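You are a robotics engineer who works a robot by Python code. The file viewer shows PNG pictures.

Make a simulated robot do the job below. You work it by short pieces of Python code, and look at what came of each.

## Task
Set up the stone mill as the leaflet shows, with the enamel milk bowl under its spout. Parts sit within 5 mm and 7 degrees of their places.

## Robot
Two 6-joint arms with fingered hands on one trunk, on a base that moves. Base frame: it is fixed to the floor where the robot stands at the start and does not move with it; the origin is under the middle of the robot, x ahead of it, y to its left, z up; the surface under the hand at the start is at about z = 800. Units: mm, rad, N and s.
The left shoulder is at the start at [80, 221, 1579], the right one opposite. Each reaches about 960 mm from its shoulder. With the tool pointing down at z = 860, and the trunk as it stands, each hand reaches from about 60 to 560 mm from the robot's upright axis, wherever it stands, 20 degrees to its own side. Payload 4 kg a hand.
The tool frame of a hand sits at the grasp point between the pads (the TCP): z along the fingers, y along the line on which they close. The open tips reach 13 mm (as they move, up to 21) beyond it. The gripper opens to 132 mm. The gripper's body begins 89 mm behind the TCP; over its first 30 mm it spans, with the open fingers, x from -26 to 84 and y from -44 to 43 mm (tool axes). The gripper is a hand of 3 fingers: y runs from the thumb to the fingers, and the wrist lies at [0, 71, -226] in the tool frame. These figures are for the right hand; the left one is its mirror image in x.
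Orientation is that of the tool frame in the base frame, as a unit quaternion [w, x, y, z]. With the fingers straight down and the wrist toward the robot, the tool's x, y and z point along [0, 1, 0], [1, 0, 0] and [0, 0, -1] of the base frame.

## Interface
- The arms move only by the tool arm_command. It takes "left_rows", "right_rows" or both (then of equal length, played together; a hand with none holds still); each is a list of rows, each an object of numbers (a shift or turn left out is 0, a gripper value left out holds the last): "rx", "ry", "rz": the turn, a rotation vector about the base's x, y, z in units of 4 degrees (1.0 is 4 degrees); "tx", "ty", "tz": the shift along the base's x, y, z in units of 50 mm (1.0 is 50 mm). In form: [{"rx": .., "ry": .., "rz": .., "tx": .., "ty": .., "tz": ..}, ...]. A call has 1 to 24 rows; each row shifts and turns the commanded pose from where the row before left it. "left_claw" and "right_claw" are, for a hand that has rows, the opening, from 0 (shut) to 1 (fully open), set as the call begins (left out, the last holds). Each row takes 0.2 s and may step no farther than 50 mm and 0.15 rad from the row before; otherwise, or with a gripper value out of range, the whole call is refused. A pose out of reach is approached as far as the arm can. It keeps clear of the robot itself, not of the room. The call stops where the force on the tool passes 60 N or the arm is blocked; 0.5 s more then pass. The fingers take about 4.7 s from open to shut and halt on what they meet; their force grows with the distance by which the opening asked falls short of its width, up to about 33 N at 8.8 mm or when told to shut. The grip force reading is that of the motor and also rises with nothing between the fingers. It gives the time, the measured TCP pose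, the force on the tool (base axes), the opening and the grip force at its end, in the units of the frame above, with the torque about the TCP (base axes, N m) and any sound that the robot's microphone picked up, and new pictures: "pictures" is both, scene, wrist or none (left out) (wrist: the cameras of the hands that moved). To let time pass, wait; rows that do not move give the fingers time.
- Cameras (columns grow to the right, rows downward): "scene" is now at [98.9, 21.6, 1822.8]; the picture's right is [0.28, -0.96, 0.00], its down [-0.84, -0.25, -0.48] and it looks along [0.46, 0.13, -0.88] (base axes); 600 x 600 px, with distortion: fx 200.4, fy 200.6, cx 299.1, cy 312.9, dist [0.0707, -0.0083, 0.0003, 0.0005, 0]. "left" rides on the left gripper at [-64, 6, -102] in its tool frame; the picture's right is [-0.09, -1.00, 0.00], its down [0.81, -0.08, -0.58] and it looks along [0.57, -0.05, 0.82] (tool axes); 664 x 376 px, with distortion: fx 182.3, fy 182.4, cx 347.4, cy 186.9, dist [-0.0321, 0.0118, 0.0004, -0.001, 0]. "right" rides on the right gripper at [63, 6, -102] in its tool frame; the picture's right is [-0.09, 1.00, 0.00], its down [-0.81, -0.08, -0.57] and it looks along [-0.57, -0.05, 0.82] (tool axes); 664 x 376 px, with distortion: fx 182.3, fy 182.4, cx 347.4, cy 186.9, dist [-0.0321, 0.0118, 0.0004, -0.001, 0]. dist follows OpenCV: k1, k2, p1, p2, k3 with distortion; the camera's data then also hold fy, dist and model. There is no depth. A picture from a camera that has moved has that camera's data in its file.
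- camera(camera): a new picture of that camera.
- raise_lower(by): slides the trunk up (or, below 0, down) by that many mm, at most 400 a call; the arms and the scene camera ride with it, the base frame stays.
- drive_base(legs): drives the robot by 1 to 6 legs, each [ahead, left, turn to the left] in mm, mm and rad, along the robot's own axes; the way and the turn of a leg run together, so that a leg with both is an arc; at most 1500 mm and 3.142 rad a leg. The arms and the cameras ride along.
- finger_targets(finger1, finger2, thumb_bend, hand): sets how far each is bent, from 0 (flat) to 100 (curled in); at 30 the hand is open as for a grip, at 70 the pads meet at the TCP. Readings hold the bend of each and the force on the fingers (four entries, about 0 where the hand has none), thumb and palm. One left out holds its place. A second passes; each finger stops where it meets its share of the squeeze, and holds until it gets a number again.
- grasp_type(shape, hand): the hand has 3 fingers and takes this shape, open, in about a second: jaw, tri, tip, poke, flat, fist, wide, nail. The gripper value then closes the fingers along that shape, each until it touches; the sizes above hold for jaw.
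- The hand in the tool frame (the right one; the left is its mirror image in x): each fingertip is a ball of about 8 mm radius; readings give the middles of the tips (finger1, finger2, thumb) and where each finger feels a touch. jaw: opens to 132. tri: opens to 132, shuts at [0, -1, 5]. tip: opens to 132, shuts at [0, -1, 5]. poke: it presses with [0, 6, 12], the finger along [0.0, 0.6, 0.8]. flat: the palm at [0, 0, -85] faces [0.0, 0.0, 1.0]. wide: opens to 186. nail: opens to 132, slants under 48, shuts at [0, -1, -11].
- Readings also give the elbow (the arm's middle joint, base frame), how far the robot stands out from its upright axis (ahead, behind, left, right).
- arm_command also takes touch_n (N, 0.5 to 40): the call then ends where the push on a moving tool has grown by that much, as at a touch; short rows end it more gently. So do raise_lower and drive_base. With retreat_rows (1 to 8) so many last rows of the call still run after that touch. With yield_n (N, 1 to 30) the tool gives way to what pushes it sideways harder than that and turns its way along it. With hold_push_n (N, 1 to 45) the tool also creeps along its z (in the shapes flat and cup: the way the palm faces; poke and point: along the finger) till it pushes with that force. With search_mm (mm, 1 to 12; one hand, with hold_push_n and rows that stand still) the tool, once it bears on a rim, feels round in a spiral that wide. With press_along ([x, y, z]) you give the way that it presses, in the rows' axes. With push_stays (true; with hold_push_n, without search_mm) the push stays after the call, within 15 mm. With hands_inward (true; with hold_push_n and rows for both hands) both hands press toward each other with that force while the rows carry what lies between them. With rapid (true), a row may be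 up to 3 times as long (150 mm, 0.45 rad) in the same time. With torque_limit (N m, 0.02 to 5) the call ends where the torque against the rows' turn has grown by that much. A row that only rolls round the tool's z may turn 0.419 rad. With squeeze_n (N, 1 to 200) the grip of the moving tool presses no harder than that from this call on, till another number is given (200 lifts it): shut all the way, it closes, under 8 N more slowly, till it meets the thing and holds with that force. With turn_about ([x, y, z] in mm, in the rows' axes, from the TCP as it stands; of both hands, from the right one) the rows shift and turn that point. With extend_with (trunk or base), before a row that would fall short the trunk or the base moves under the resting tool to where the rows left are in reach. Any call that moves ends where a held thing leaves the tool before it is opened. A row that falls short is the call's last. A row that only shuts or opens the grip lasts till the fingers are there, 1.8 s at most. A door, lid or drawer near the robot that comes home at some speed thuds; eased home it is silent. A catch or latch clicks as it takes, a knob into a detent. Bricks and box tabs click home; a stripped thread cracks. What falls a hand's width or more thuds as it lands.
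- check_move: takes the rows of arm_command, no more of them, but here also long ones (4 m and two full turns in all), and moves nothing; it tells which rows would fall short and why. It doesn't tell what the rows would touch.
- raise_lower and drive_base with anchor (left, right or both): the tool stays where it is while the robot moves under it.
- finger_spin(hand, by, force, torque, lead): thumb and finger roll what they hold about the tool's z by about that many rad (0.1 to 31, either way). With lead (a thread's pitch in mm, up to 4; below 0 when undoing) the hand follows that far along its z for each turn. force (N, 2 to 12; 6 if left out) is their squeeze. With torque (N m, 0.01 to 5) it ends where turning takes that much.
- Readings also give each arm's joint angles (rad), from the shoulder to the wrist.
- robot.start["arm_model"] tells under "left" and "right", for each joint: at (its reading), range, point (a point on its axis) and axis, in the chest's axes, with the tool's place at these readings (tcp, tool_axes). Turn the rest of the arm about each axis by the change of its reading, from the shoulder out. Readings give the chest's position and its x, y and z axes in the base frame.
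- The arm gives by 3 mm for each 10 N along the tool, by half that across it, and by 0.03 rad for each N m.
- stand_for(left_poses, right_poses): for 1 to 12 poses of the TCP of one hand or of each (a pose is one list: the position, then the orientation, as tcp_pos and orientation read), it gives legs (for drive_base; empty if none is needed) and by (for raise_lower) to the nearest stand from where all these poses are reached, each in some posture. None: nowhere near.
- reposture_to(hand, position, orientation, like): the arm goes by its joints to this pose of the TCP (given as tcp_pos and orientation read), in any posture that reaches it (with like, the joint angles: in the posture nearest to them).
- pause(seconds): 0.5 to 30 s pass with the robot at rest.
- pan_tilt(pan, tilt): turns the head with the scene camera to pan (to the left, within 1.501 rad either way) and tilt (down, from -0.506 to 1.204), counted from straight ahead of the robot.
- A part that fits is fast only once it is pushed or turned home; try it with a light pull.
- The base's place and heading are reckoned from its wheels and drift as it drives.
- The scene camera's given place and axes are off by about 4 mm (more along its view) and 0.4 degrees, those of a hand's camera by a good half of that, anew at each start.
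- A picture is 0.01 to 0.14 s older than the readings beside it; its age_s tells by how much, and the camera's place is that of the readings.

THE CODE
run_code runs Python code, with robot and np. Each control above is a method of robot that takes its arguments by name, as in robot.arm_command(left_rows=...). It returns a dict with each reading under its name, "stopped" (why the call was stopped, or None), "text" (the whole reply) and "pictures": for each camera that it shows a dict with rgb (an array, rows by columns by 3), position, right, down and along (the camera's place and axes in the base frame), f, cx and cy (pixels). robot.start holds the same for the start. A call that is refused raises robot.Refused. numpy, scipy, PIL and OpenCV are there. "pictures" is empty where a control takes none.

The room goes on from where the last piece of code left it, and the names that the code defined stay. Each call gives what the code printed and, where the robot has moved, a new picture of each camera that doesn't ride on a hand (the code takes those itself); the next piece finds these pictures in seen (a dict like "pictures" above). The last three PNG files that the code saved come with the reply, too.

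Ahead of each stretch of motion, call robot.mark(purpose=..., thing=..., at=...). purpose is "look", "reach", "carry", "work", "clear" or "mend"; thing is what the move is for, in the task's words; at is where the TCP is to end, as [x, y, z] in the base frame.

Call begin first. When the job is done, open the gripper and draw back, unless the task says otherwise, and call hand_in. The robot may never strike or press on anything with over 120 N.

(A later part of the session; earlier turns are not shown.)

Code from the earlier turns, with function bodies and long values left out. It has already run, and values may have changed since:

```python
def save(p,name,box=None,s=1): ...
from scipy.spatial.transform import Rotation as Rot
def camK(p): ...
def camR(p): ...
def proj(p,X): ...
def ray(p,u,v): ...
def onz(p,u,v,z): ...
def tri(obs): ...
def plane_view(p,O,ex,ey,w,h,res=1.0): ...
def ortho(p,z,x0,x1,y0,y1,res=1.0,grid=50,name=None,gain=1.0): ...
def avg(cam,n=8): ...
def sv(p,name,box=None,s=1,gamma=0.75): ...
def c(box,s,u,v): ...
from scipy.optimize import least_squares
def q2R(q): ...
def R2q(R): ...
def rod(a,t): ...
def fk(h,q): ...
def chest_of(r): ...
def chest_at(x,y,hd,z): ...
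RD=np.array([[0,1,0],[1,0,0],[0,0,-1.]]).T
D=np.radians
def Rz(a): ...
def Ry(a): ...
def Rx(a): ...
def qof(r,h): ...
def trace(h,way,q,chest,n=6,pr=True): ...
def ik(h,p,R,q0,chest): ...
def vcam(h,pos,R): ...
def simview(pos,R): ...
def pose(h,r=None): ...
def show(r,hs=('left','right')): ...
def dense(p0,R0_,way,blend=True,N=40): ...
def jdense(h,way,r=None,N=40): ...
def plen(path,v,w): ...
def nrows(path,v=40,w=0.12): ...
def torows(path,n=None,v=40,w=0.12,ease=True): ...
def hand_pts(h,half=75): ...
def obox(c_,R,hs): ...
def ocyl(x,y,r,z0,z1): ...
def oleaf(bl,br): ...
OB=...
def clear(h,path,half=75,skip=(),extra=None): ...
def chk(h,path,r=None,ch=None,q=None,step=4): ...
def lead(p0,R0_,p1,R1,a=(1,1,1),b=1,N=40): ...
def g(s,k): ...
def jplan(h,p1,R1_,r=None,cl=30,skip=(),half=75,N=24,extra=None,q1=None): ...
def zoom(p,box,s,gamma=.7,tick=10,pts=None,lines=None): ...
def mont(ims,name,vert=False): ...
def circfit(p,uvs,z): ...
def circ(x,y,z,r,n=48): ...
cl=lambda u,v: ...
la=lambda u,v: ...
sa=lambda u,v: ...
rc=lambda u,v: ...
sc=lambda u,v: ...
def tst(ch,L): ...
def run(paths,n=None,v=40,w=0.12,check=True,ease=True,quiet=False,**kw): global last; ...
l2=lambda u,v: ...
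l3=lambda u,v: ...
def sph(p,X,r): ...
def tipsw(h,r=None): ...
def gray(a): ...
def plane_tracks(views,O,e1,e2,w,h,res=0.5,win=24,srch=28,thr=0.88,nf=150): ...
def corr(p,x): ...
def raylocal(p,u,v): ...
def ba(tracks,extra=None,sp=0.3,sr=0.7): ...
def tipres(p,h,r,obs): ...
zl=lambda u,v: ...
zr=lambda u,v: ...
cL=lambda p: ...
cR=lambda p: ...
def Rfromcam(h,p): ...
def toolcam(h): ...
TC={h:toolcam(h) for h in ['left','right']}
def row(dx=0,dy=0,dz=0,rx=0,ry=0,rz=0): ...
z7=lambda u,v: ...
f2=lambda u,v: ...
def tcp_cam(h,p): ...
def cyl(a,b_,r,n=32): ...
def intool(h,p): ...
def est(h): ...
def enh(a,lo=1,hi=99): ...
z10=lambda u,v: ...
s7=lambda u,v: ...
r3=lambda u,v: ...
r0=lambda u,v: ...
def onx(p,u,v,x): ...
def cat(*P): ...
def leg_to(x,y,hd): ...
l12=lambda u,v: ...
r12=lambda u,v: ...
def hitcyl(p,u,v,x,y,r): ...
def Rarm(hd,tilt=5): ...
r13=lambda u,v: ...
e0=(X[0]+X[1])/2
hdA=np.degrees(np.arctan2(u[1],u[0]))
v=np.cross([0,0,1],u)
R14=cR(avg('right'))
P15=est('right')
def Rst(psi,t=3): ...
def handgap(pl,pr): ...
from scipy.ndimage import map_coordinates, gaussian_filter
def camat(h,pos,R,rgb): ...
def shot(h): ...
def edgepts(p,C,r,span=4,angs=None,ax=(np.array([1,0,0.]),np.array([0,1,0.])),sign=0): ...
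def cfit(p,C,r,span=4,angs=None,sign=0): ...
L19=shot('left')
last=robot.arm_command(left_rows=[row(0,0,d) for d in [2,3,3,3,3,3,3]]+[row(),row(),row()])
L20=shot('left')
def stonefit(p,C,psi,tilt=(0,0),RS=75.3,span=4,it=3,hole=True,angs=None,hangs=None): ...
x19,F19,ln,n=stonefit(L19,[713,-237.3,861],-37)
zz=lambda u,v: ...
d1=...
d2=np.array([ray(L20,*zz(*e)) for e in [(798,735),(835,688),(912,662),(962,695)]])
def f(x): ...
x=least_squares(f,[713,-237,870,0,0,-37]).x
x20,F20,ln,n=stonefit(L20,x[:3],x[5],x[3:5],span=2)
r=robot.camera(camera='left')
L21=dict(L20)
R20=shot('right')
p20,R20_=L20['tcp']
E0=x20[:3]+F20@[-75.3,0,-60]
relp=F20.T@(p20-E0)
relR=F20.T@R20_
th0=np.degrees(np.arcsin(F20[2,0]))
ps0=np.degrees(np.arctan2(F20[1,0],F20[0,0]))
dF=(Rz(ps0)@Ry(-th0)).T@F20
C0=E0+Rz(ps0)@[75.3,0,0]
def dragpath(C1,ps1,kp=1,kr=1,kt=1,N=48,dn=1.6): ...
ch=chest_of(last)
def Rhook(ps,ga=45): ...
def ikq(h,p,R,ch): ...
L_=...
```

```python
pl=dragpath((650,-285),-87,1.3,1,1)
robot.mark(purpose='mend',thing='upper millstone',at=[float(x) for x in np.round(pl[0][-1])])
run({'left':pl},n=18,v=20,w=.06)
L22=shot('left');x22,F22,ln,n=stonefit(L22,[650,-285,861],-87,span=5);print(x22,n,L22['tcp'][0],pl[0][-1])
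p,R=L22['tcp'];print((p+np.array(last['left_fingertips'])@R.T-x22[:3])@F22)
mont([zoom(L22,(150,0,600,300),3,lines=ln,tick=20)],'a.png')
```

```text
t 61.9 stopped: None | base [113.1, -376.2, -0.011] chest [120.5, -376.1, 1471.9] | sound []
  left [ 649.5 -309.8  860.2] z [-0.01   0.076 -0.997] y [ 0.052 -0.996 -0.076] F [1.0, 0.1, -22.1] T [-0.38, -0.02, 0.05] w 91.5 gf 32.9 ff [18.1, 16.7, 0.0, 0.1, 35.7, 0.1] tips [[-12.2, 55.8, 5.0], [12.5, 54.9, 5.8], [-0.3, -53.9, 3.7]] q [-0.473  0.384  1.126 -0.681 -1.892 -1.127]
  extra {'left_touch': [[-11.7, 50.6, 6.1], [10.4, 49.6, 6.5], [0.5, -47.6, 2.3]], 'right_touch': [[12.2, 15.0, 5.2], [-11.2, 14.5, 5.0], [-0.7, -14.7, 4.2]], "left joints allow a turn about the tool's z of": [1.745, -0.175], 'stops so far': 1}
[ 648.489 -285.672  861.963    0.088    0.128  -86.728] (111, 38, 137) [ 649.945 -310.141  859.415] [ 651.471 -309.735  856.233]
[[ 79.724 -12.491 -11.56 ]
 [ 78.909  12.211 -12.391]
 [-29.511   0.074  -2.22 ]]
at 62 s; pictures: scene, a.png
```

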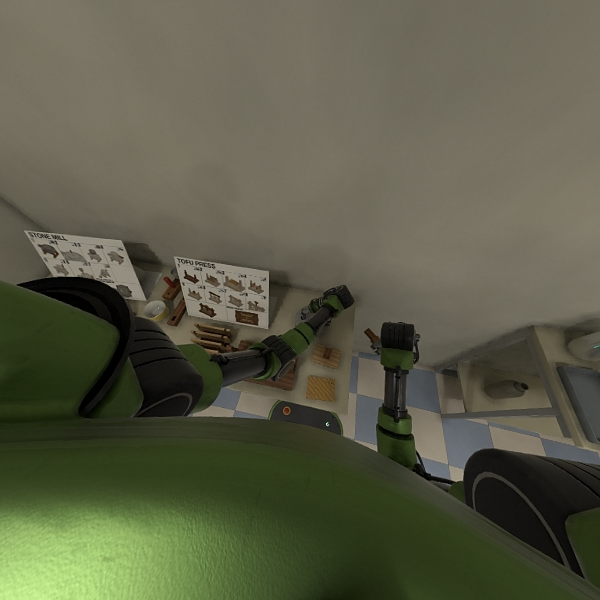

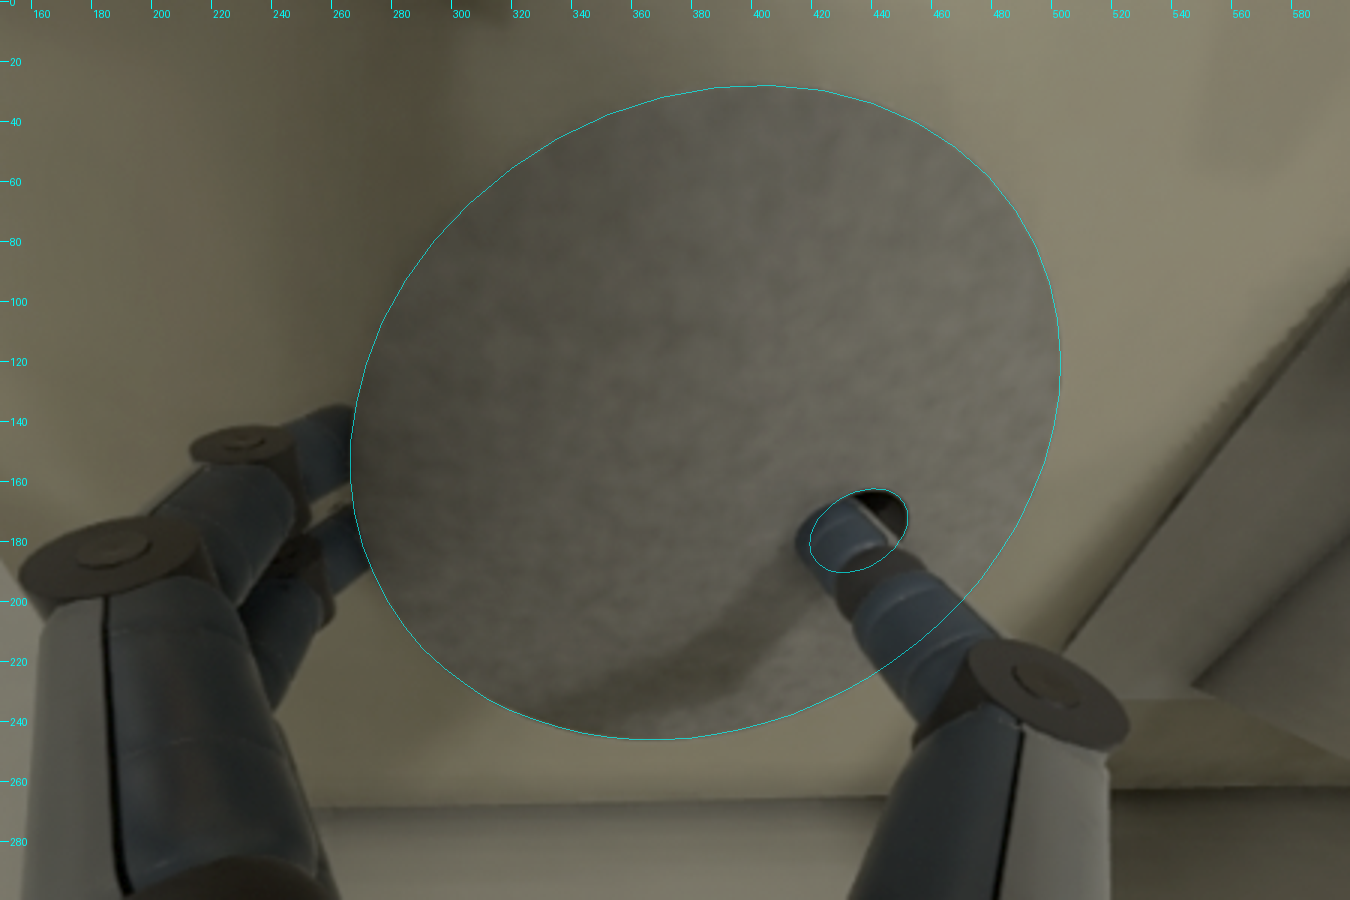

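```python
last=robot.arm_command(left_rows=[row(0,0,-2),row(0,0,-2),row(0,0,-1.5)]);show(last,['left']);print(est('left')[0])
```

```text
t 62.7 stopped: None | base [113.1, -376.2, -0.011] chest [120.1, -376.9, 1473.2] | sound []
  left [ 649.5 -309.8  859.7] z [-0.01   0.076 -0.997] y [ 0.054 -0.996 -0.076] F [-0.3, 2.0, -9.6] T [-0.42, -0.04, 0.01] w 91.1 gf 32.8 ff [17.4, 16.0, 0.0, 0.0, 35.5, 0.0] tips [[-12.2, 55.8, 5.0], [12.5, 54.9, 5.8], [-0.3, -53.9, 3.7]] q [-0.473  0.389  1.115 -0.679 -1.888 -1.124]
  extra {'left_touch': [[-11.5, 50.1, 5.6], [10.4, 49.6, 5.5], [-0.3, -48.5, 2.3]], 'right_touch': [[12.3, 16.0, 5.4], [-11.5, 15.1, 4.6], [0.5, -16.1, 4.6]], "left joints allow a turn about the tool's z of": [1.745, -0.349], 'stops so far': 1}
[ 649.953 -310.176  858.923]
at 63 s; pictures: scene
```

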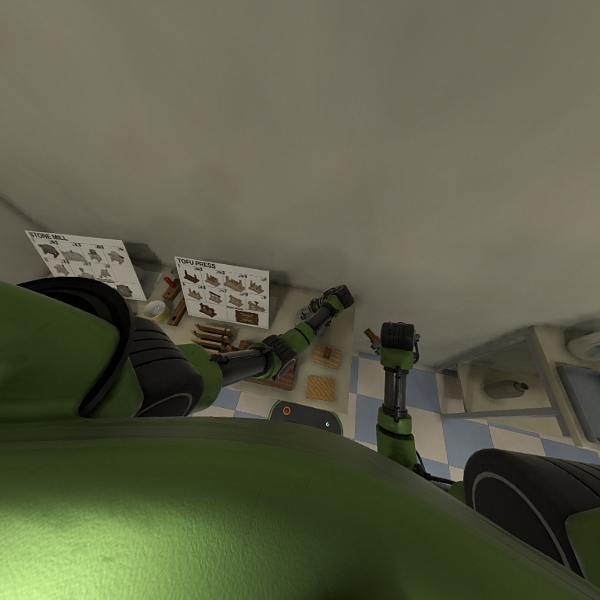

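```python
last=robot.arm_command(left_rows=[row(),row(),row(0,0,4),row(0,0,12),row(0,0,18),row(0,0,14)],left_claw=0.79);show(last,['left']);print(est('left')[0])
L23=shot('left');x23,F23,ln,n=stonefit(L23,[648.5,-285.7,861],-87,span=4);print(x23,n)
a=cfit(L23,[648.5,-285.7,860.8],75.3,3);b_=cfit(L23,[646.4,-249.6,860.8],11.35,3,sign=1);print(a,b_)
sv(L23,'l.png',None,2)
ortho(avg('scene'),800,300,900,-620,-20,0.6,50,'o.png',1.4)
```

```text
t 66.3 stopped: None | base [113.1, -376.2, -0.011] chest [117.1, -376.7, 1473.1] | sound []
  left [ 649.5 -310.1  900.4] z [-0.004  0.072 -0.997] y [ 0.052 -0.996 -0.072] F [0.6, -0.5, -0.5] T [-0.01, -0.01, -0.01] w 103.8 gf 0.1 ff [0.1, 0.0, 0.0, 0.1, 0.0, 0.0] tips [[-11.9, 60.4, 5.3], [11.9, 59.7, 6.2], [0.0, -60.8, 3.8]] q [-0.473  0.368  1.271 -0.71  -1.984 -1.211]
  extra {'right_touch': [[12.4, 14.8, 5.2], [-10.2, 15.6, 4.4], [-0.1, -15.2, 3.9]], "left joints allow a turn about the tool's z of": [1.745, 0.0], 'stops so far': 1}
[ 649.296 -310.237  900.036]
[ 647.372 -285.572  860.209    0.064    0.212  -87.409] (110, 72, 168)
(array([ 646.979, -285.701,   74.918]), 67, 56) (array([ 645.515, -249.694,   11.379]), 72, 72)
at 66 s; pictures: scene, l.png, o.png
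```

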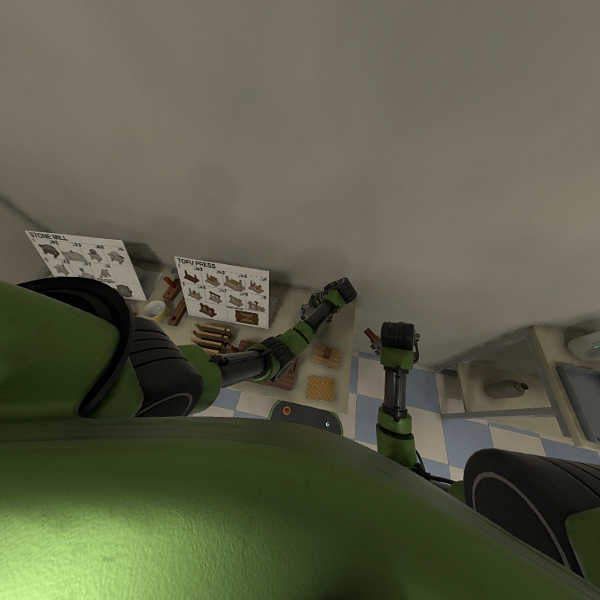

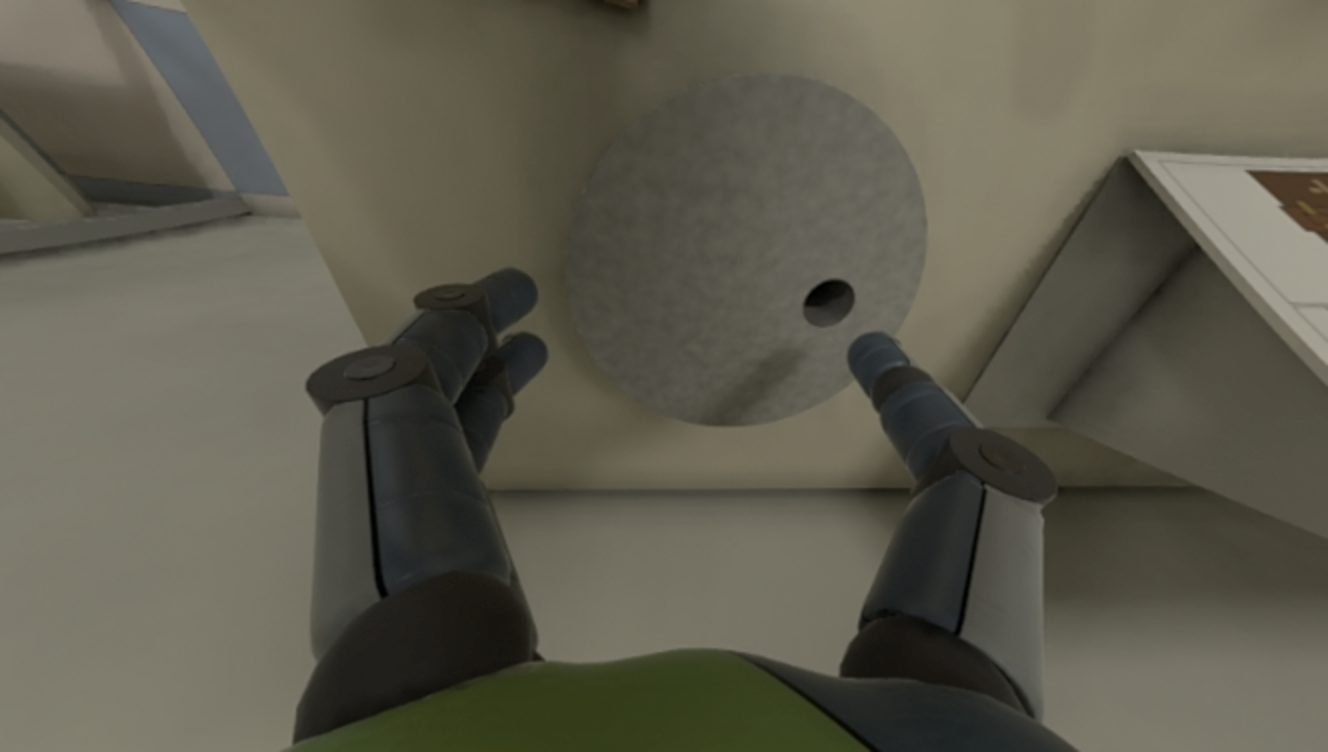

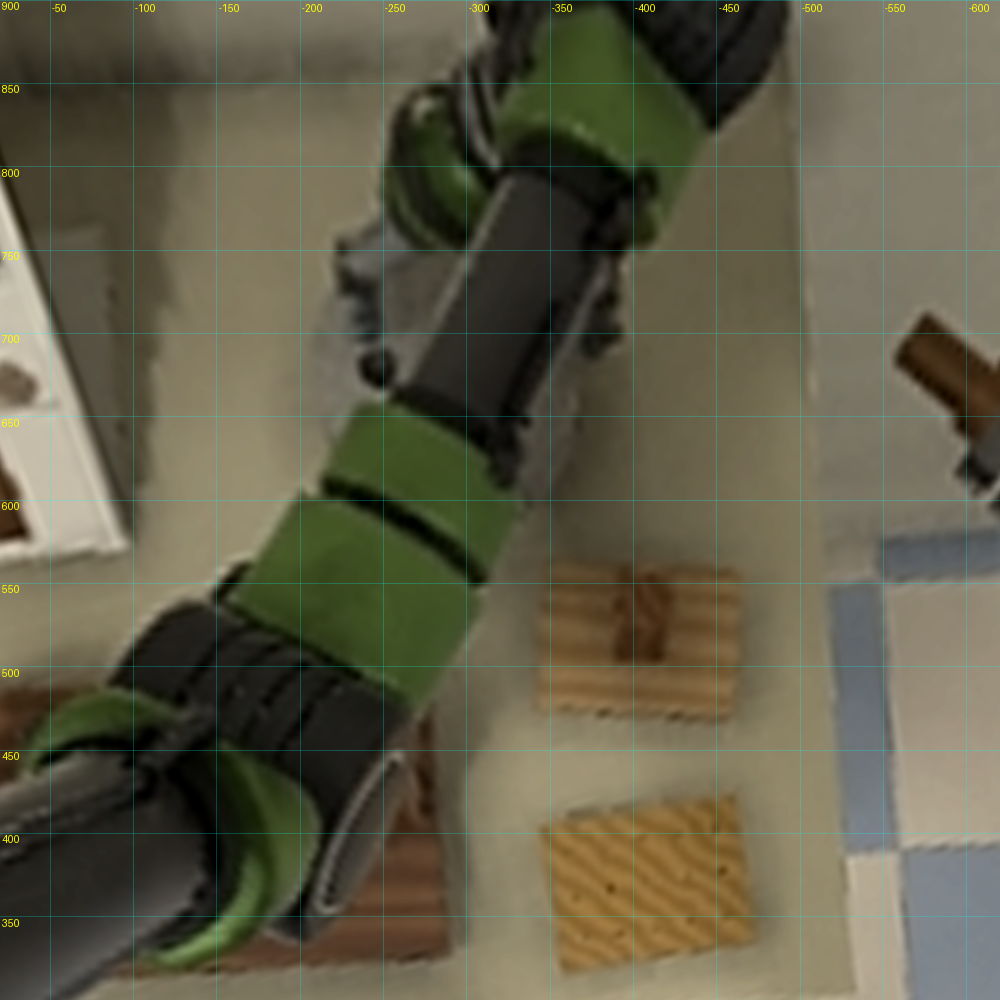

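```python
SC=np.array([647.2,-285.6]);PSI=-87.5;OB['stone']=ocyl(*SC,75,800,861)
OB['leafT']=oleaf([540,318,800],[576,-100,800]);OB['plunger']=ocyl(511,-395,24,800,885)
AW,TW,AL,TL_,AHt=14.8,9.8,62.3,102.5,20.
AE=[((0,-AW,AHt),(0,AW,AHt)),((0,-AW,0),(0,AW,0)),((0,-AW,0),(0,-AW,AHt)),((0,AW,0),(0,AW,AHt)),((0,-AW,AHt),(AL,-AW,AHt)),((0,AW,AHt),(AL,AW,AHt)),((AL,-TW,AHt),(TL_,-TW,AHt)),((AL,TW,AHt),(TL_,TW,AHt)),((TL_,-TW,AHt),(TL_,TW,AHt)),((AL,TW,AHt),(AL,AW,AHt)),((AL,-TW,AHt),(AL,-AW,AHt))]
def edgefit(p,edges,t,R,it=4,span=3,prior=None):
    img=gaussian_filter(p['rgb'].astype(float),(0.5,0.5,0));x=np.r_[t,0,0,0.]
    for k in range(it):
        Rk=Rot.from_rotvec(D(x[3:])).as_matrix()@R;obs=[]
        for a,b_ in edges:
            a=np.array(a,float);b_=np.array(b_,float);L=np.linalg.norm(b_-a)
            for s in np.linspace(.15,.85,max(2,int(L/3))):
                M=a+(b_-a)*s;uv=proj(p,[x[:3]+Rk@M,x[:3]+Rk@(M+(b_-a)*.01)]);d=uv[1]-uv[0];n_=np.array([-d[1],d[0]])/np.linalg.norm(d)
                ts=np.arange(-span,span,.1)*(1 if k==0 else .6);q=uv[0]+ts[:,None]*n_
                v=np.stack([map_coordinates(img[...,j],[q[:,1],q[:,0]],order=3,prefilter=False) for j in range(3)],1);m=np.linalg.norm(np.gradient(v,axis=0),axis=1);i=m.argmax()
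                if 1<i<len(ts)-2: obs.append((M,q[i],n_))
        M=np.array([o[0] for o in obs]);Q=np.array([o[1] for o in obs]);N_=np.array([o[2] for o in obs])
        def f(x):
            Rk=Rot.from_rotvec(D(x[3:])).as_matrix()@R
            return np.r_[((proj(p,x[:3]+M@Rk.T)-Q)*N_).sum(1),prior(x) if prior else []]
        s=least_squares(f,x,loss='soft_l1',f_scale=0.3);x=s.x
    Rk=Rot.from_rotvec(D(x[3:])).as_matrix()@R
    return x[:3],Rk,[[x[:3]+Rk@np.array(a),x[:3]+Rk@np.array(b_)] for a,b_ in edges],(len(obs),round(float(np.sqrt(np.mean(s.fun**2))),2),x[3:])
print('on table',edgefit(R14,AE,np.r_[e0[:2],800],Rz(hdA))[::3])
R24=shot('right');Tr=intool('right',R24)
tA,RA,ln,n=edgefit(Tr,AE,P15[1].T@(np.r_[e0[:2],800]+v*1.5-P15[0]),P15[1].T@Rz(hdA));print(tA,n)
mont([zoom(Tr,(295,115,405,255),6,lines=ln)],'a.png')
# arm on the stone: tenon toward +y
Fs=Rz(PSI+180);tW=np.r_[SC,860.5]+Fs@[-48,44,0]
Rr=Fs@RA.T;pW=tW-Rr@tA;print(pW,Rr)
pr=lead(*pose('right'),pW+[0,0,25],Rr,(.8,1.3,1.5),1);E,Mg,Q=chk('right',pr);print(E.max(),Mg,Q[-1],clear('right',pr,half=22,extra=[((-70,0,10),15)]),nrows(pr))
pl=jplan('left',[648,-200,908],Rz(PSI+180)@RD,cl=25,half=45,q1=np.array([0,.3,1.3,.7,-1.6,1.6]))
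E,Mg,Q=chk('left',pl);print(E.max(),Mg,Q[-1],clear('left',pl,half=60),nrows(pl,40,.14));print(np.round(pl[0][::6]));print(handgap(pl,pr))
```

```text
on table (array([ 709.288, -421.857,  799.048]), (106, 0.25, array([-0.298, -0.175,  0.085])))
[27.662  0.492 12.707] (105, 0.31, array([0.336, 0.843, 0.385]))
[ 604.442 -309.29   876.009] [[ 0.055 -0.998 -0.011]
 [-0.993 -0.056  0.103]
 [-0.104  0.005 -0.995]]
0.0 [0.36 0.39 0.42 0.46 0.51 0.56 0.58 0.57 0.56 0.55 0.54] [-0.663  0.145  1.587 -0.332 -1.113 -2.458] {'plunger': (43, 's0.80', 'pt0'), 'stone': (22, 's1.00', 'pt10')} 9
goal [ 0.078  0.186  1.555  0.709 -1.716  1.666] 0.0 0.29
0.0 [0.03 0.1  0.13 0.15 0.15 0.14 0.12 0.11 0.1  0.11 0.14 0.2  0.29] [ 0.078  0.186  1.555  0.709 -1.716  1.666] {'leafT': (34, 's1.00', 'pt1'), 'stone': (16, 's0.46', 'pt2')} 26
[[ 650. -310.  900.]
 [ 703. -291.  904.]
 [ 737. -277.  912.]
 [ 752. -264.  919.]
 [ 749. -250.  920.]
 [ 730. -238.  917.]
 [ 701. -227.  912.]
 [ 671. -215.  909.]
 [ 648. -200.  908.]]
[129. 155. 174. 181. 167. 146. 127. 107.  77.  50.  25.]
at 66 s; pictures: a.png
```

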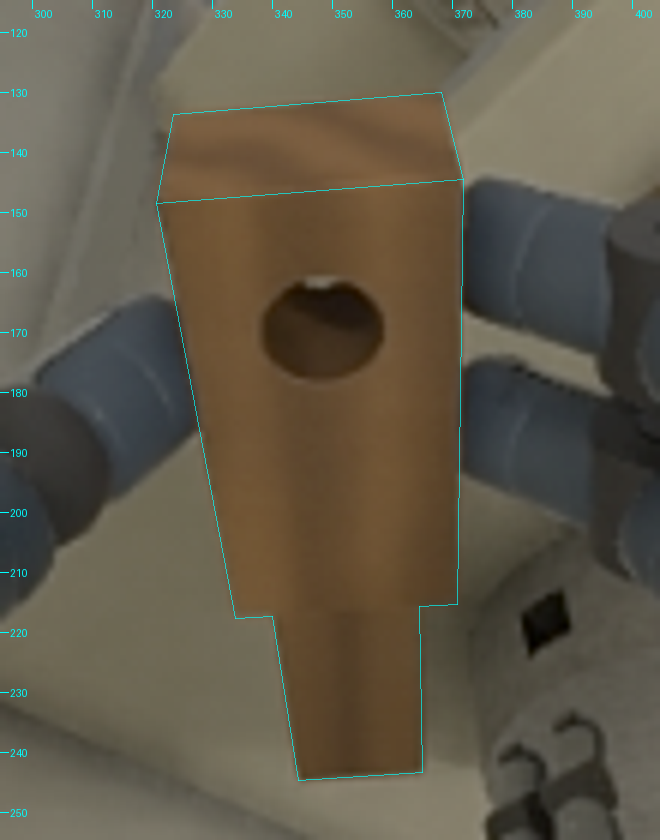

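```python
T=TC['left']
print('thumb DIP 43',onx(T,*f2(828,380),0),'31',onx(T,*c((290,130),10,1190,620),0),'0',onx(T,*c((290,130),10,965,590),0),'108',onx(T,*f2(903,388),0))
def Rpin(ps,t=8): return Rz(ps+180)@Ry(t)@RD
pl=jplan('left',[646,-212,905],Rpin(PSI),cl=25,half=45,q1=np.array([0,.3,1.3,.7,-1.6,1.6]))
E,Mg,Q=chk('left',pl);print(E.max(),Mg,Q[-1],clear('left',pl,half=45),plen(pl,45,.148)[-1]);print(handgap(pl,pr))
assert plen(pl,45,.148)[-1]<24 and handgap(pl,pr).min()>15
robot.mark(purpose='mend',thing='upper millstone (both hands; the handle arm rides on it)',at=[646,-212,905])
run({'left':pl,'right':pr},n=24,v=45,w=.148,ease=False,left_claw=0.26)
L25=shot('left');R25=shot('right');sv(L25,'l.png',None,2);sv(R25,'r.png',None,2)
```

```text
thumb DIP 43 [  0.    -39.915 -14.83 ] 31 [ -0.    -35.994 -17.163] 0 [  0.    -22.496 -15.859] 108 [  0.    -63.445 -15.968]
goal [ 0.12   0.18   1.52   0.848 -1.705  1.626] 0.0 0.3
0.0 [0.03 0.1  0.13 0.15 0.15 0.13 0.12 0.11 0.1  0.11 0.15 0.21 0.3 ] [ 0.12   0.18   1.52   0.848 -1.705  1.626] {'leafT': (52, 's1.00', 'pt3'), 'stone': (22, 's0.00', 'pt1')} 22.781653738309846
[129. 157. 180. 186. 167. 149. 131. 110.  77.  41.  19.]
t 72.2 stopped: None | base [113.1, -376.2, -0.011] chest [117.4, -375.3, 1473.0] | sound []
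  left [ 645.8 -211.9  905.1] z [ 0.003 -0.14  -0.99 ] y [-0.046  0.989 -0.14 ] F [0.2, -0.1, -0.7] T [-0.01, -0.03, 0.02] w 33.7 gf 0.0 ff [0.0, 0.0, 0.0, 0.0, 0.0, 0.0] tips [[-12.4, 24.7, 4.1], [12.0, 24.8, 4.7], [0.0, -25.4, 3.8]] q [ 0.113  0.171  1.539  0.846 -1.709  1.639]
  right [ 603.6 -309.2  902.1] z [-0.013  0.1   -0.995] y [-0.998 -0.057  0.007] F [0.6, 0.4, 0.0] T [-0.02, 0.0, -0.01] w 26.9 gf 22.2 ff [10.6, 10.2, 0.0, 0.1, 20.9, 0.0] tips [[12.1, 21.5, 5.7], [-12.5, 20.1, 5.3], [0.5, -20.7, 3.1]] q [-0.665  0.131  1.611 -0.333 -1.124 -2.461]
  extra {'right_touch': [[12.3, 14.7, 5.0], [-11.1, 14.7, 5.4], [-0.1, -15.1, 3.8]], "left joints allow a turn about the tool's z of": [0.524, -1.222], "right joints allow a turn about the tool's z of": [1.571, -0.349], 'stops so far': 1}
at 72 s; pictures: scene, l.png, r.png
```

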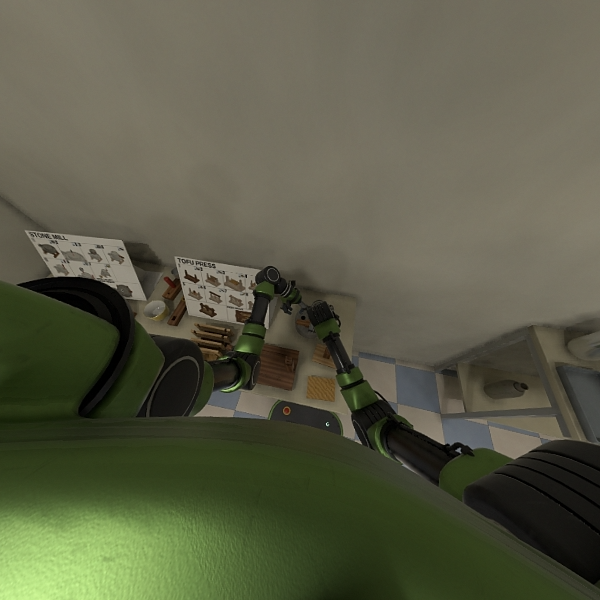

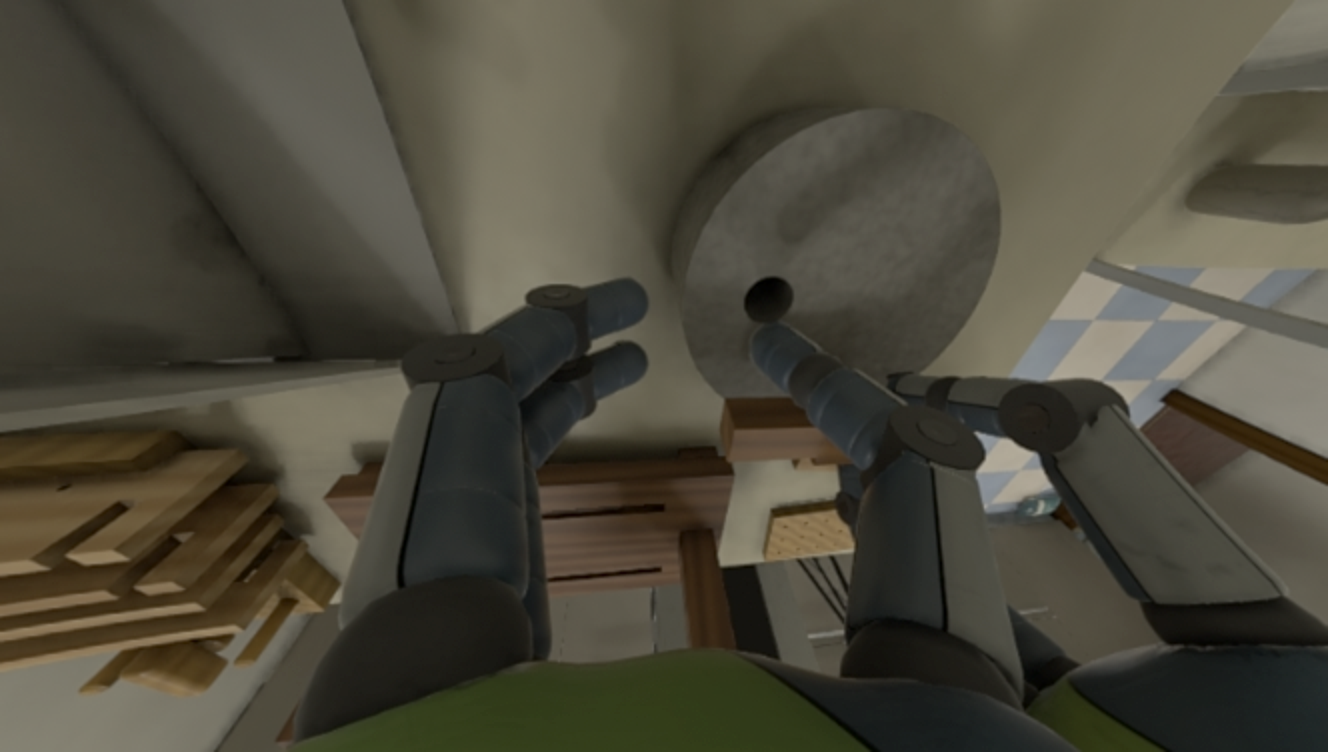

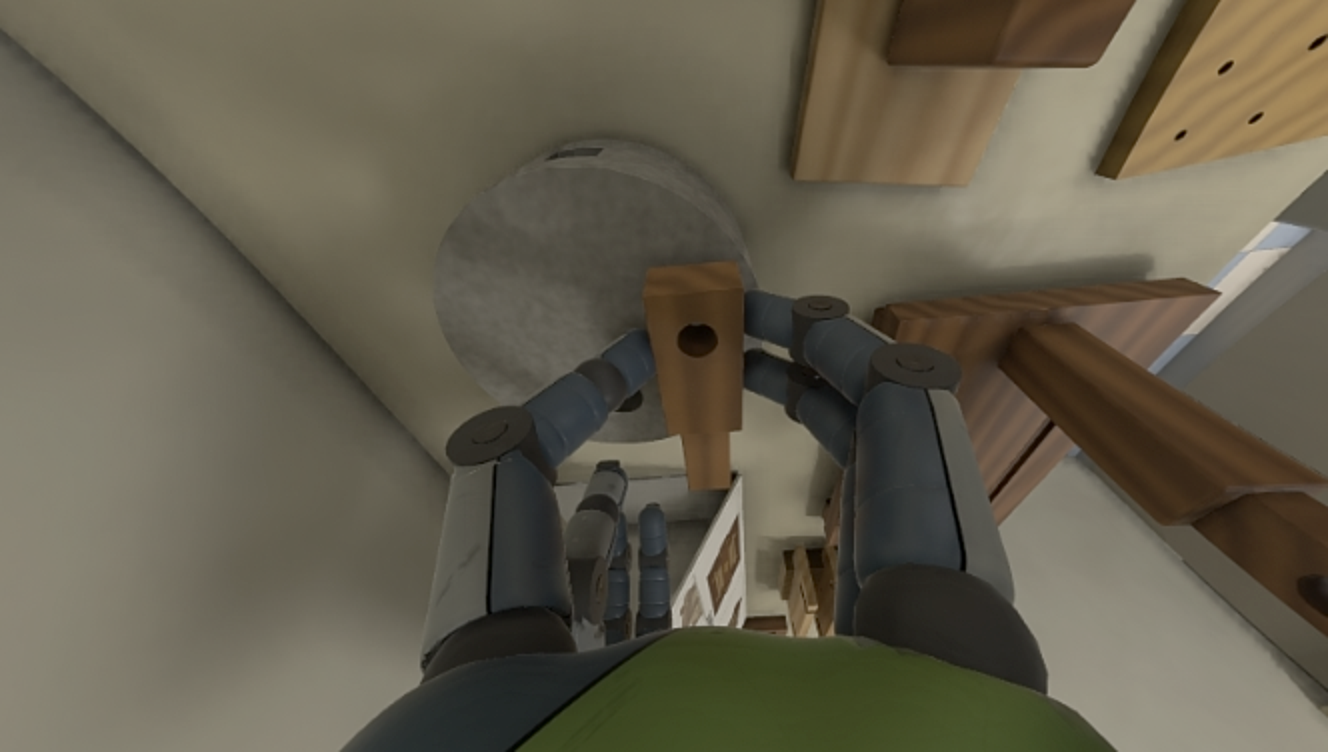

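```python
last=robot.arm_command(right_rows=[row(0.4,0,-5)]*4+[row(0,0,-2.5),row(0,0,-2),row(0,0,-1.5),row(0,0,-1.2)],touch_n=3);show(last,['right']);print(est('right')[0])
```

```text
t 74.6 stopped: stopped in row 8 (right hand): the force on the tool changed by as much as was asked; the commanded pose now lies on the row's line, as far along as the tool got | base [113.1, -376.2, -0.011] chest [117.6, -375.5, 1473.0] | sound []
  right [ 605.2 -309.9  875.4] z [-0.013  0.1   -0.995] y [-0.999 -0.054  0.007] F [-0.4, 0.2, -0.1] T [-0.07, -0.01, 0.01] w 26.9 gf 22.1 ff [10.9, 10.3, 0.0, 0.0, 21.1, 0.0] tips [[12.1, 21.5, 5.7], [-12.5, 20.1, 5.3], [0.5, -20.7, 3.1]] q [-0.661  0.134  1.534 -0.346 -1.054 -2.436]
  extra {'right_touch': [[12.0, 15.5, 5.0], [-10.8, 14.9, 4.6], [0.6, -15.2, 3.7]], "right joints allow a turn about the tool's z of": [1.745, -0.349], 'stops so far': 1, 'stopped in row 8 (right hand)': "the force on the tool changed by as much as was asked; the commanded pose now lies on the row's line, as far along as the tool got"}
[ 605.679 -309.879  876.026]
at 75 s; pictures: scene
```

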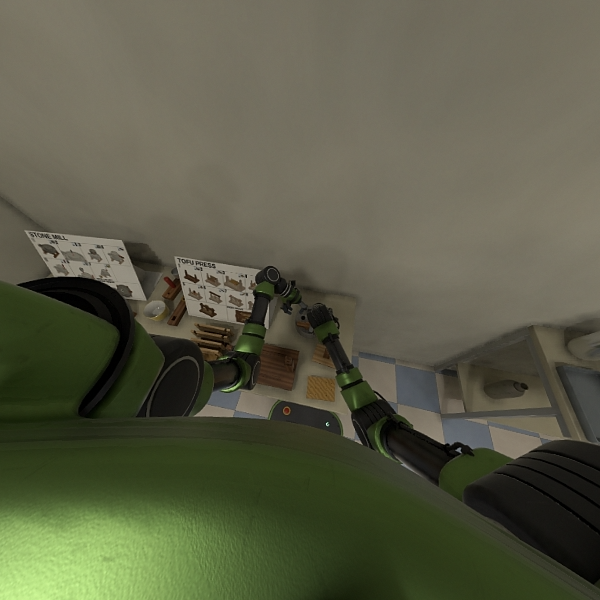

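```python
x25,F25,ln,n=stonefit(L25,[647.2,-285.6,860.5],PSI,span=3);print('left cam',x25,n,cfit(L25,[645.6,-249.6,860.5],11.35,3,sign=1))
print('right cam',cfit(R25,[647.2,-285.6,860.5],75.2,3),[hitcyl(R25,*f2(*x),*SC,75.2) for x in [(549,159),(598,156),(603,147),(557,151)]])
Fs=Rz(PSI);Rh=Rhook(PSI,66);THB=np.array([0,-30,4.])
def hookpos(r,z=838): return np.r_[SC,z]+Fs@[r,0,0]-Rh@THB
p,R=est('right');up1=p+[0,0,32]
pr=lead(up1,R,hookpos(100),Rh,(1,.55,2.2),1)
OB['harm']=obox([601,-282,870],np.eye(3),[17,53,11])
E,Mg,Q=chk('right',pr);print(E.max(),Mg,Q[-1],clear('right',pr,half=30),nrows(pr),hookpos(100))
```

```text
left cam [ 645.678 -287.752  860.319    0.045   -0.213  -87.718] (91, 72, 153) (array([ 644.278, -251.507,   11.367]), 72, 72)
right cam (array([ 647.456, -287.611,   74.145]), 54, 40) [(array([ 662.215, -359.286,  830.029]), np.float64(-78.48258054942426)), (array([ 640.59 , -360.509,  836.29 ]), np.float64(-95.04309654007886)), (array([ 642.151, -360.63 ,  815.927]), np.float64(-93.85001050140667)), (array([ 665.78 , -358.468,  805.671]), np.float64(-75.69523888074464))]
0.0 [0.54 0.61 0.69 0.7  0.66 0.63 0.61 0.6  0.6  0.61 0.63] [-0.109  0.285  1.1    0.461 -1.381 -1.605] {'table': (26, 's1.00', 'pt5'), 'plunger': (62, 's0.20', 'pt0'), 'stone': (10, 's0.57', 'pt2'), 'harm': (13, 's0.00', 'pt0')} 17 [ 651.189 -376.965  867.033]
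at 75 s; pictures: none, as the robot has not moved
```

```python
SCL=np.array([645.7,-287.7]);SCR=np.array([647.5,-286.8])
def hookpos(r,z=838): return np.r_[SCR,z]+Fs@[r,0,0]-Rh@THB
def pinpos(r,z): return np.r_[SCL,z]+Fs@[-r,0,0]-Rpin(PSI)@[0,-24.2,4]
pr=lead(up1,R,hookpos(100),Rh,(1,.45,2.5),1);print(clear('right',pr,half=30))
pl=lead(*est('left'),pinpos(37.5,878),Rpin(PSI),(2.5,2.5,2.5),1)
rr=[row(),row(),row(0,0,10),row(0,0,22)]+torows(pr,18);lr=[row()]*4+torows(pl,18)
assert robot.check_move(left_rows=lr,right_rows=rr)['text'].startswith('every')
robot.mark(purpose='reach',thing='upper millstone',at=[float(x) for x in np.round(hookpos(61))])
last=robot.arm_command(left_rows=lr,right_rows=rr,right_claw=0.32,left_claw=0.228);show(last)
L26=shot('left');R26=shot('right');sv(L26,'l.png',None,2);sv(R26,'r.png',None,2)
def sock(C,psi,z0=827.8,z1=848.2,w=10.2): return [np.r_[C[:2],0]+Rz(psi)@[74.5,a,b_] for a,b_ in [(-w,z0),(w,z0),(w,z1),(-w,z1),(-w,z0)]]
mont([zoom(R26,(270,110,370,200),11,lines=[sock(SCR,PSI),sph(R26,R26['tcp'][0]+R26['tcp'][1]@THB,7.6)])],'a.png')
```

```text
{'table': (26, 's1.00', 'pt5'), 'plunger': (60, 's0.23', 'pt0'), 'stone': (15, 's0.55', 'pt2'), 'harm': (13, 's0.00', 'pt0')}
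t 80.3 stopped: None | base [113.1, -376.2, -0.011] chest [117.7, -375.4, 1472.6] | sound []
  left [ 643.7 -225.7  878.8] z [ 0.001 -0.138 -0.99 ] y [-0.046  0.989 -0.138] F [0.6, -0.5, -0.8] T [0.01, -0.05, 0.03] w 29.1 gf 0.0 ff [0.1, 0.1, 0.1, 0.0, 0.0, 0.1] tips [[-12.7, 23.6, 5.3], [11.7, 23.0, 5.6], [0.7, -24.4, 4.0]] q [ 0.084  0.159  1.48   0.84  -1.637  1.604]
  right [ 650.4 -378.1  865.6] z [-0.036  0.912 -0.408] y [-0.027  0.407  0.913] F [0.1, 0.2, -0.3] T [0.03, -0.01, 0.02] w 42.3 gf 0.1 ff [0.1, 0.1, 0.1, 0.0, 0.0, 0.0] tips [[12.3, 28.9, 5.1], [-11.0, 29.2, 5.5], [0.8, -29.8, 3.9]] q [-0.103  0.265  1.131  0.461 -1.384 -1.613]
  extra {"left joints allow a turn about the tool's z of": [0.698, -1.222], "right joints allow a turn about the tool's z of": [1.047, -1.222], 'stops so far': 1}
at 80 s; pictures: scene, l.png, r.png, a.png
```

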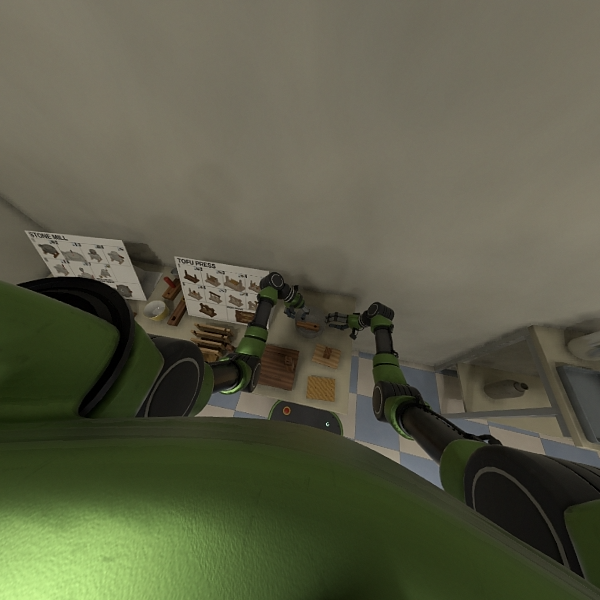

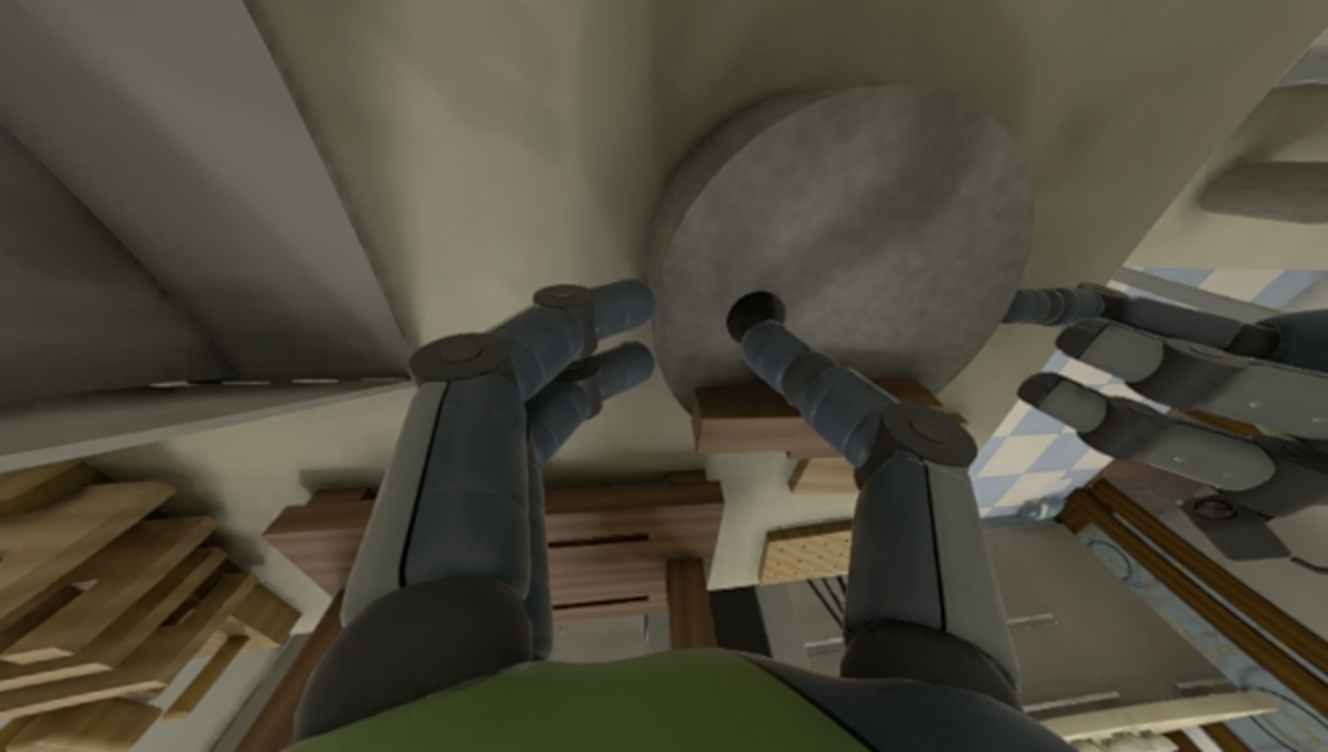

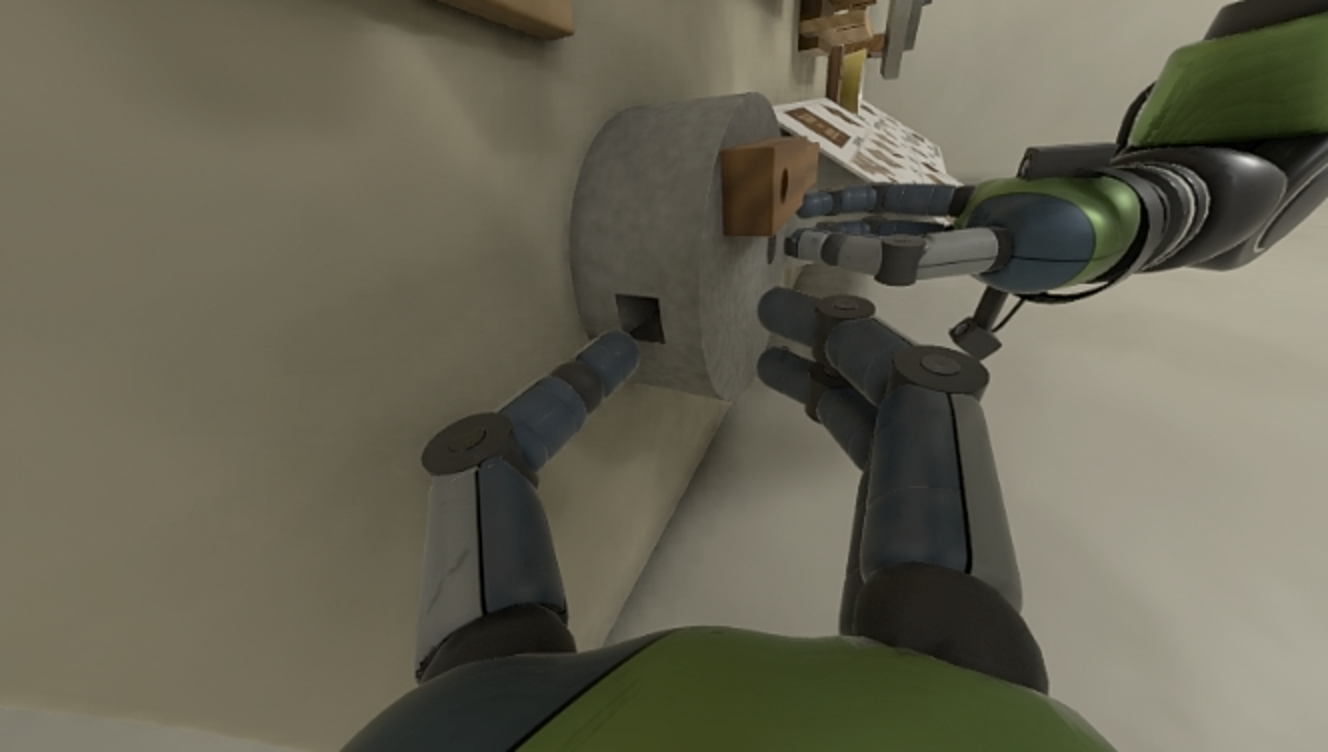

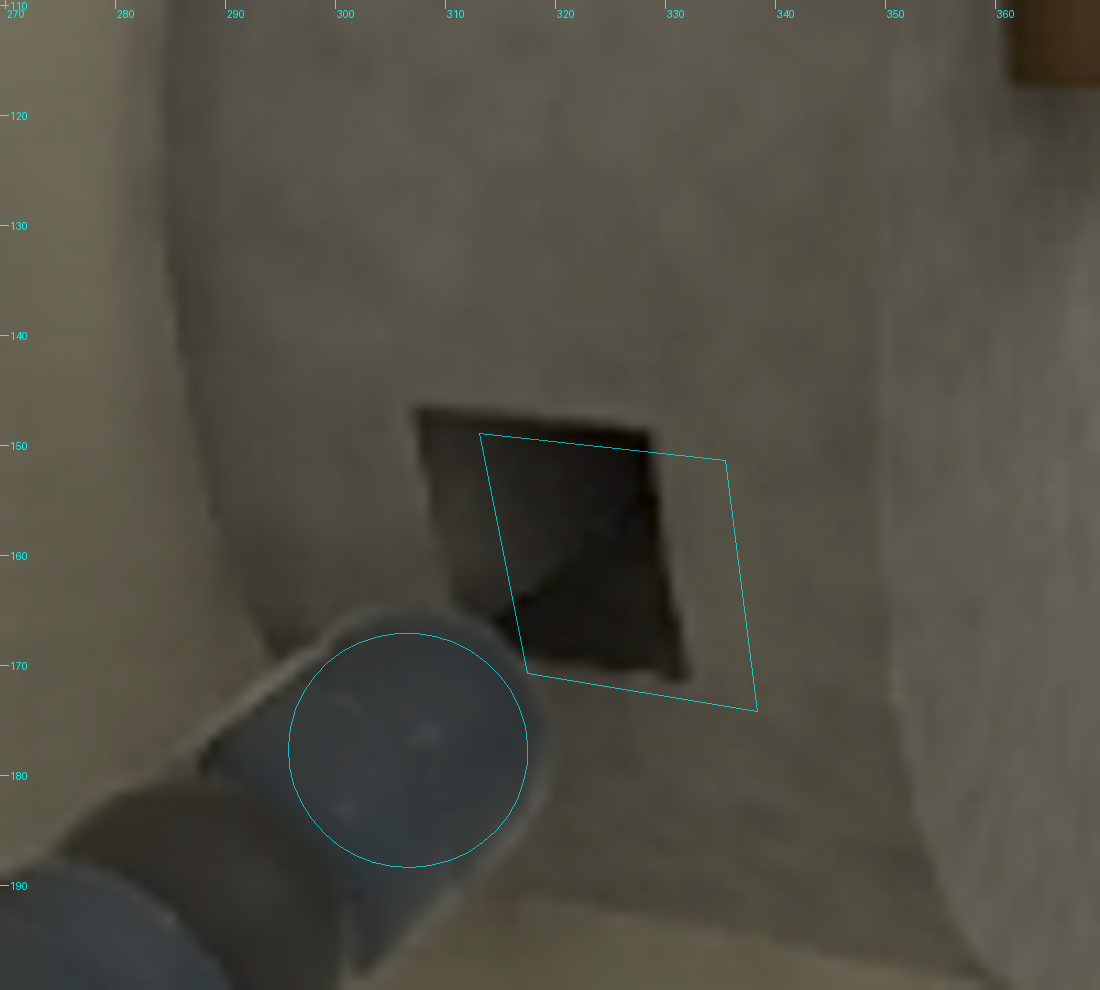

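```python
def cylfit(p,C,RS,angsT,angsB,H=60,span=4):
    x=np.array(C,float)
    for k in range(2):
        e1=edgepts(p,x,RS,span,angsT);e2=edgepts(p,x-[0,0,H],RS,span,angsB) if len(angsB) else np.zeros((0,2))
        d1=np.array([ray(p,*e) for e in e1]);d2=np.array([ray(p,*e) for e in e2]).reshape(-1,3);o=p['position']
        def f(x):
            return np.concatenate([np.linalg.norm((o+d*((z-o[2])/d[:,2])[:,None])[:,:2]-x[:2],axis=1)-RS for d,z in [(d1,x[2]),(d2,x[2]-H)]])
        s=least_squares(f,x,loss='cauchy',f_scale=.5);x=s.x
    return x,len(s.fun),int((np.abs(s.fun)<.7).sum())
xs,*n=cylfit(R26,[*SCR,860],75.2,np.r_[-200:-150:3,-125:-15:3],np.r_[-185:-90:3]);print(xs,n)
r26=lambda u,v:c((270,110),11,u,v)
cs=[hitcyl(R26,*r26(*x),xs[0],xs[1],75.2) for x in [(411,405),(653,427),(689,684),(450,590)]];print(cs)
p,R=R26['tcp'];print('thumb',p+R@THB, 'seen',onx(TC['right'],*r26(418,740),0))
x26,F26,ln,n=stonefit(L26,[*SCL,860.5],PSI,span=3,hangs=np.r_[-10:190:5]);print(x26,n)
p,R=L26['tcp'];print((p+np.array([[-12,23.2,5.2],[12,23.2,5.2],[0,-24,4]])@R.T-x26[:3])@F26)
mont([zoom(R26,(270,35,420,210),5,lines=[circ(*xs,75.2),circ(xs[0],xs[1],xs[2]-60,75.2)]),zoom(L26,(300,35,420,210),5,lines=ln)],'a.png')
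```

```text
[ 647.027 -285.637  859.198] [81, 61]
[(array([ 639.402, -360.449,  821.172]), np.float64(-95.8192639551826)), (array([ 639.172, -360.426,  841.914]), np.float64(-95.99563391632509)), (array([ 660.201, -359.674,  841.816]), np.float64(-79.91014846028924)), (array([ 654.61 , -360.454,  821.542]), np.float64(-84.21257597344692))]
thumb [ 651.571 -387.385  836.975] seen [  0.    -29.659   5.26 ]
[ 645.722 -287.325  860.658   -0.103    0.029  -87.981] (98, 40, 120)
[[-83.629  10.748   9.802]
 [-83.407 -13.251   9.911]
 [-36.933  -0.787  17.534]]
at 80 s; pictures: a.png
```

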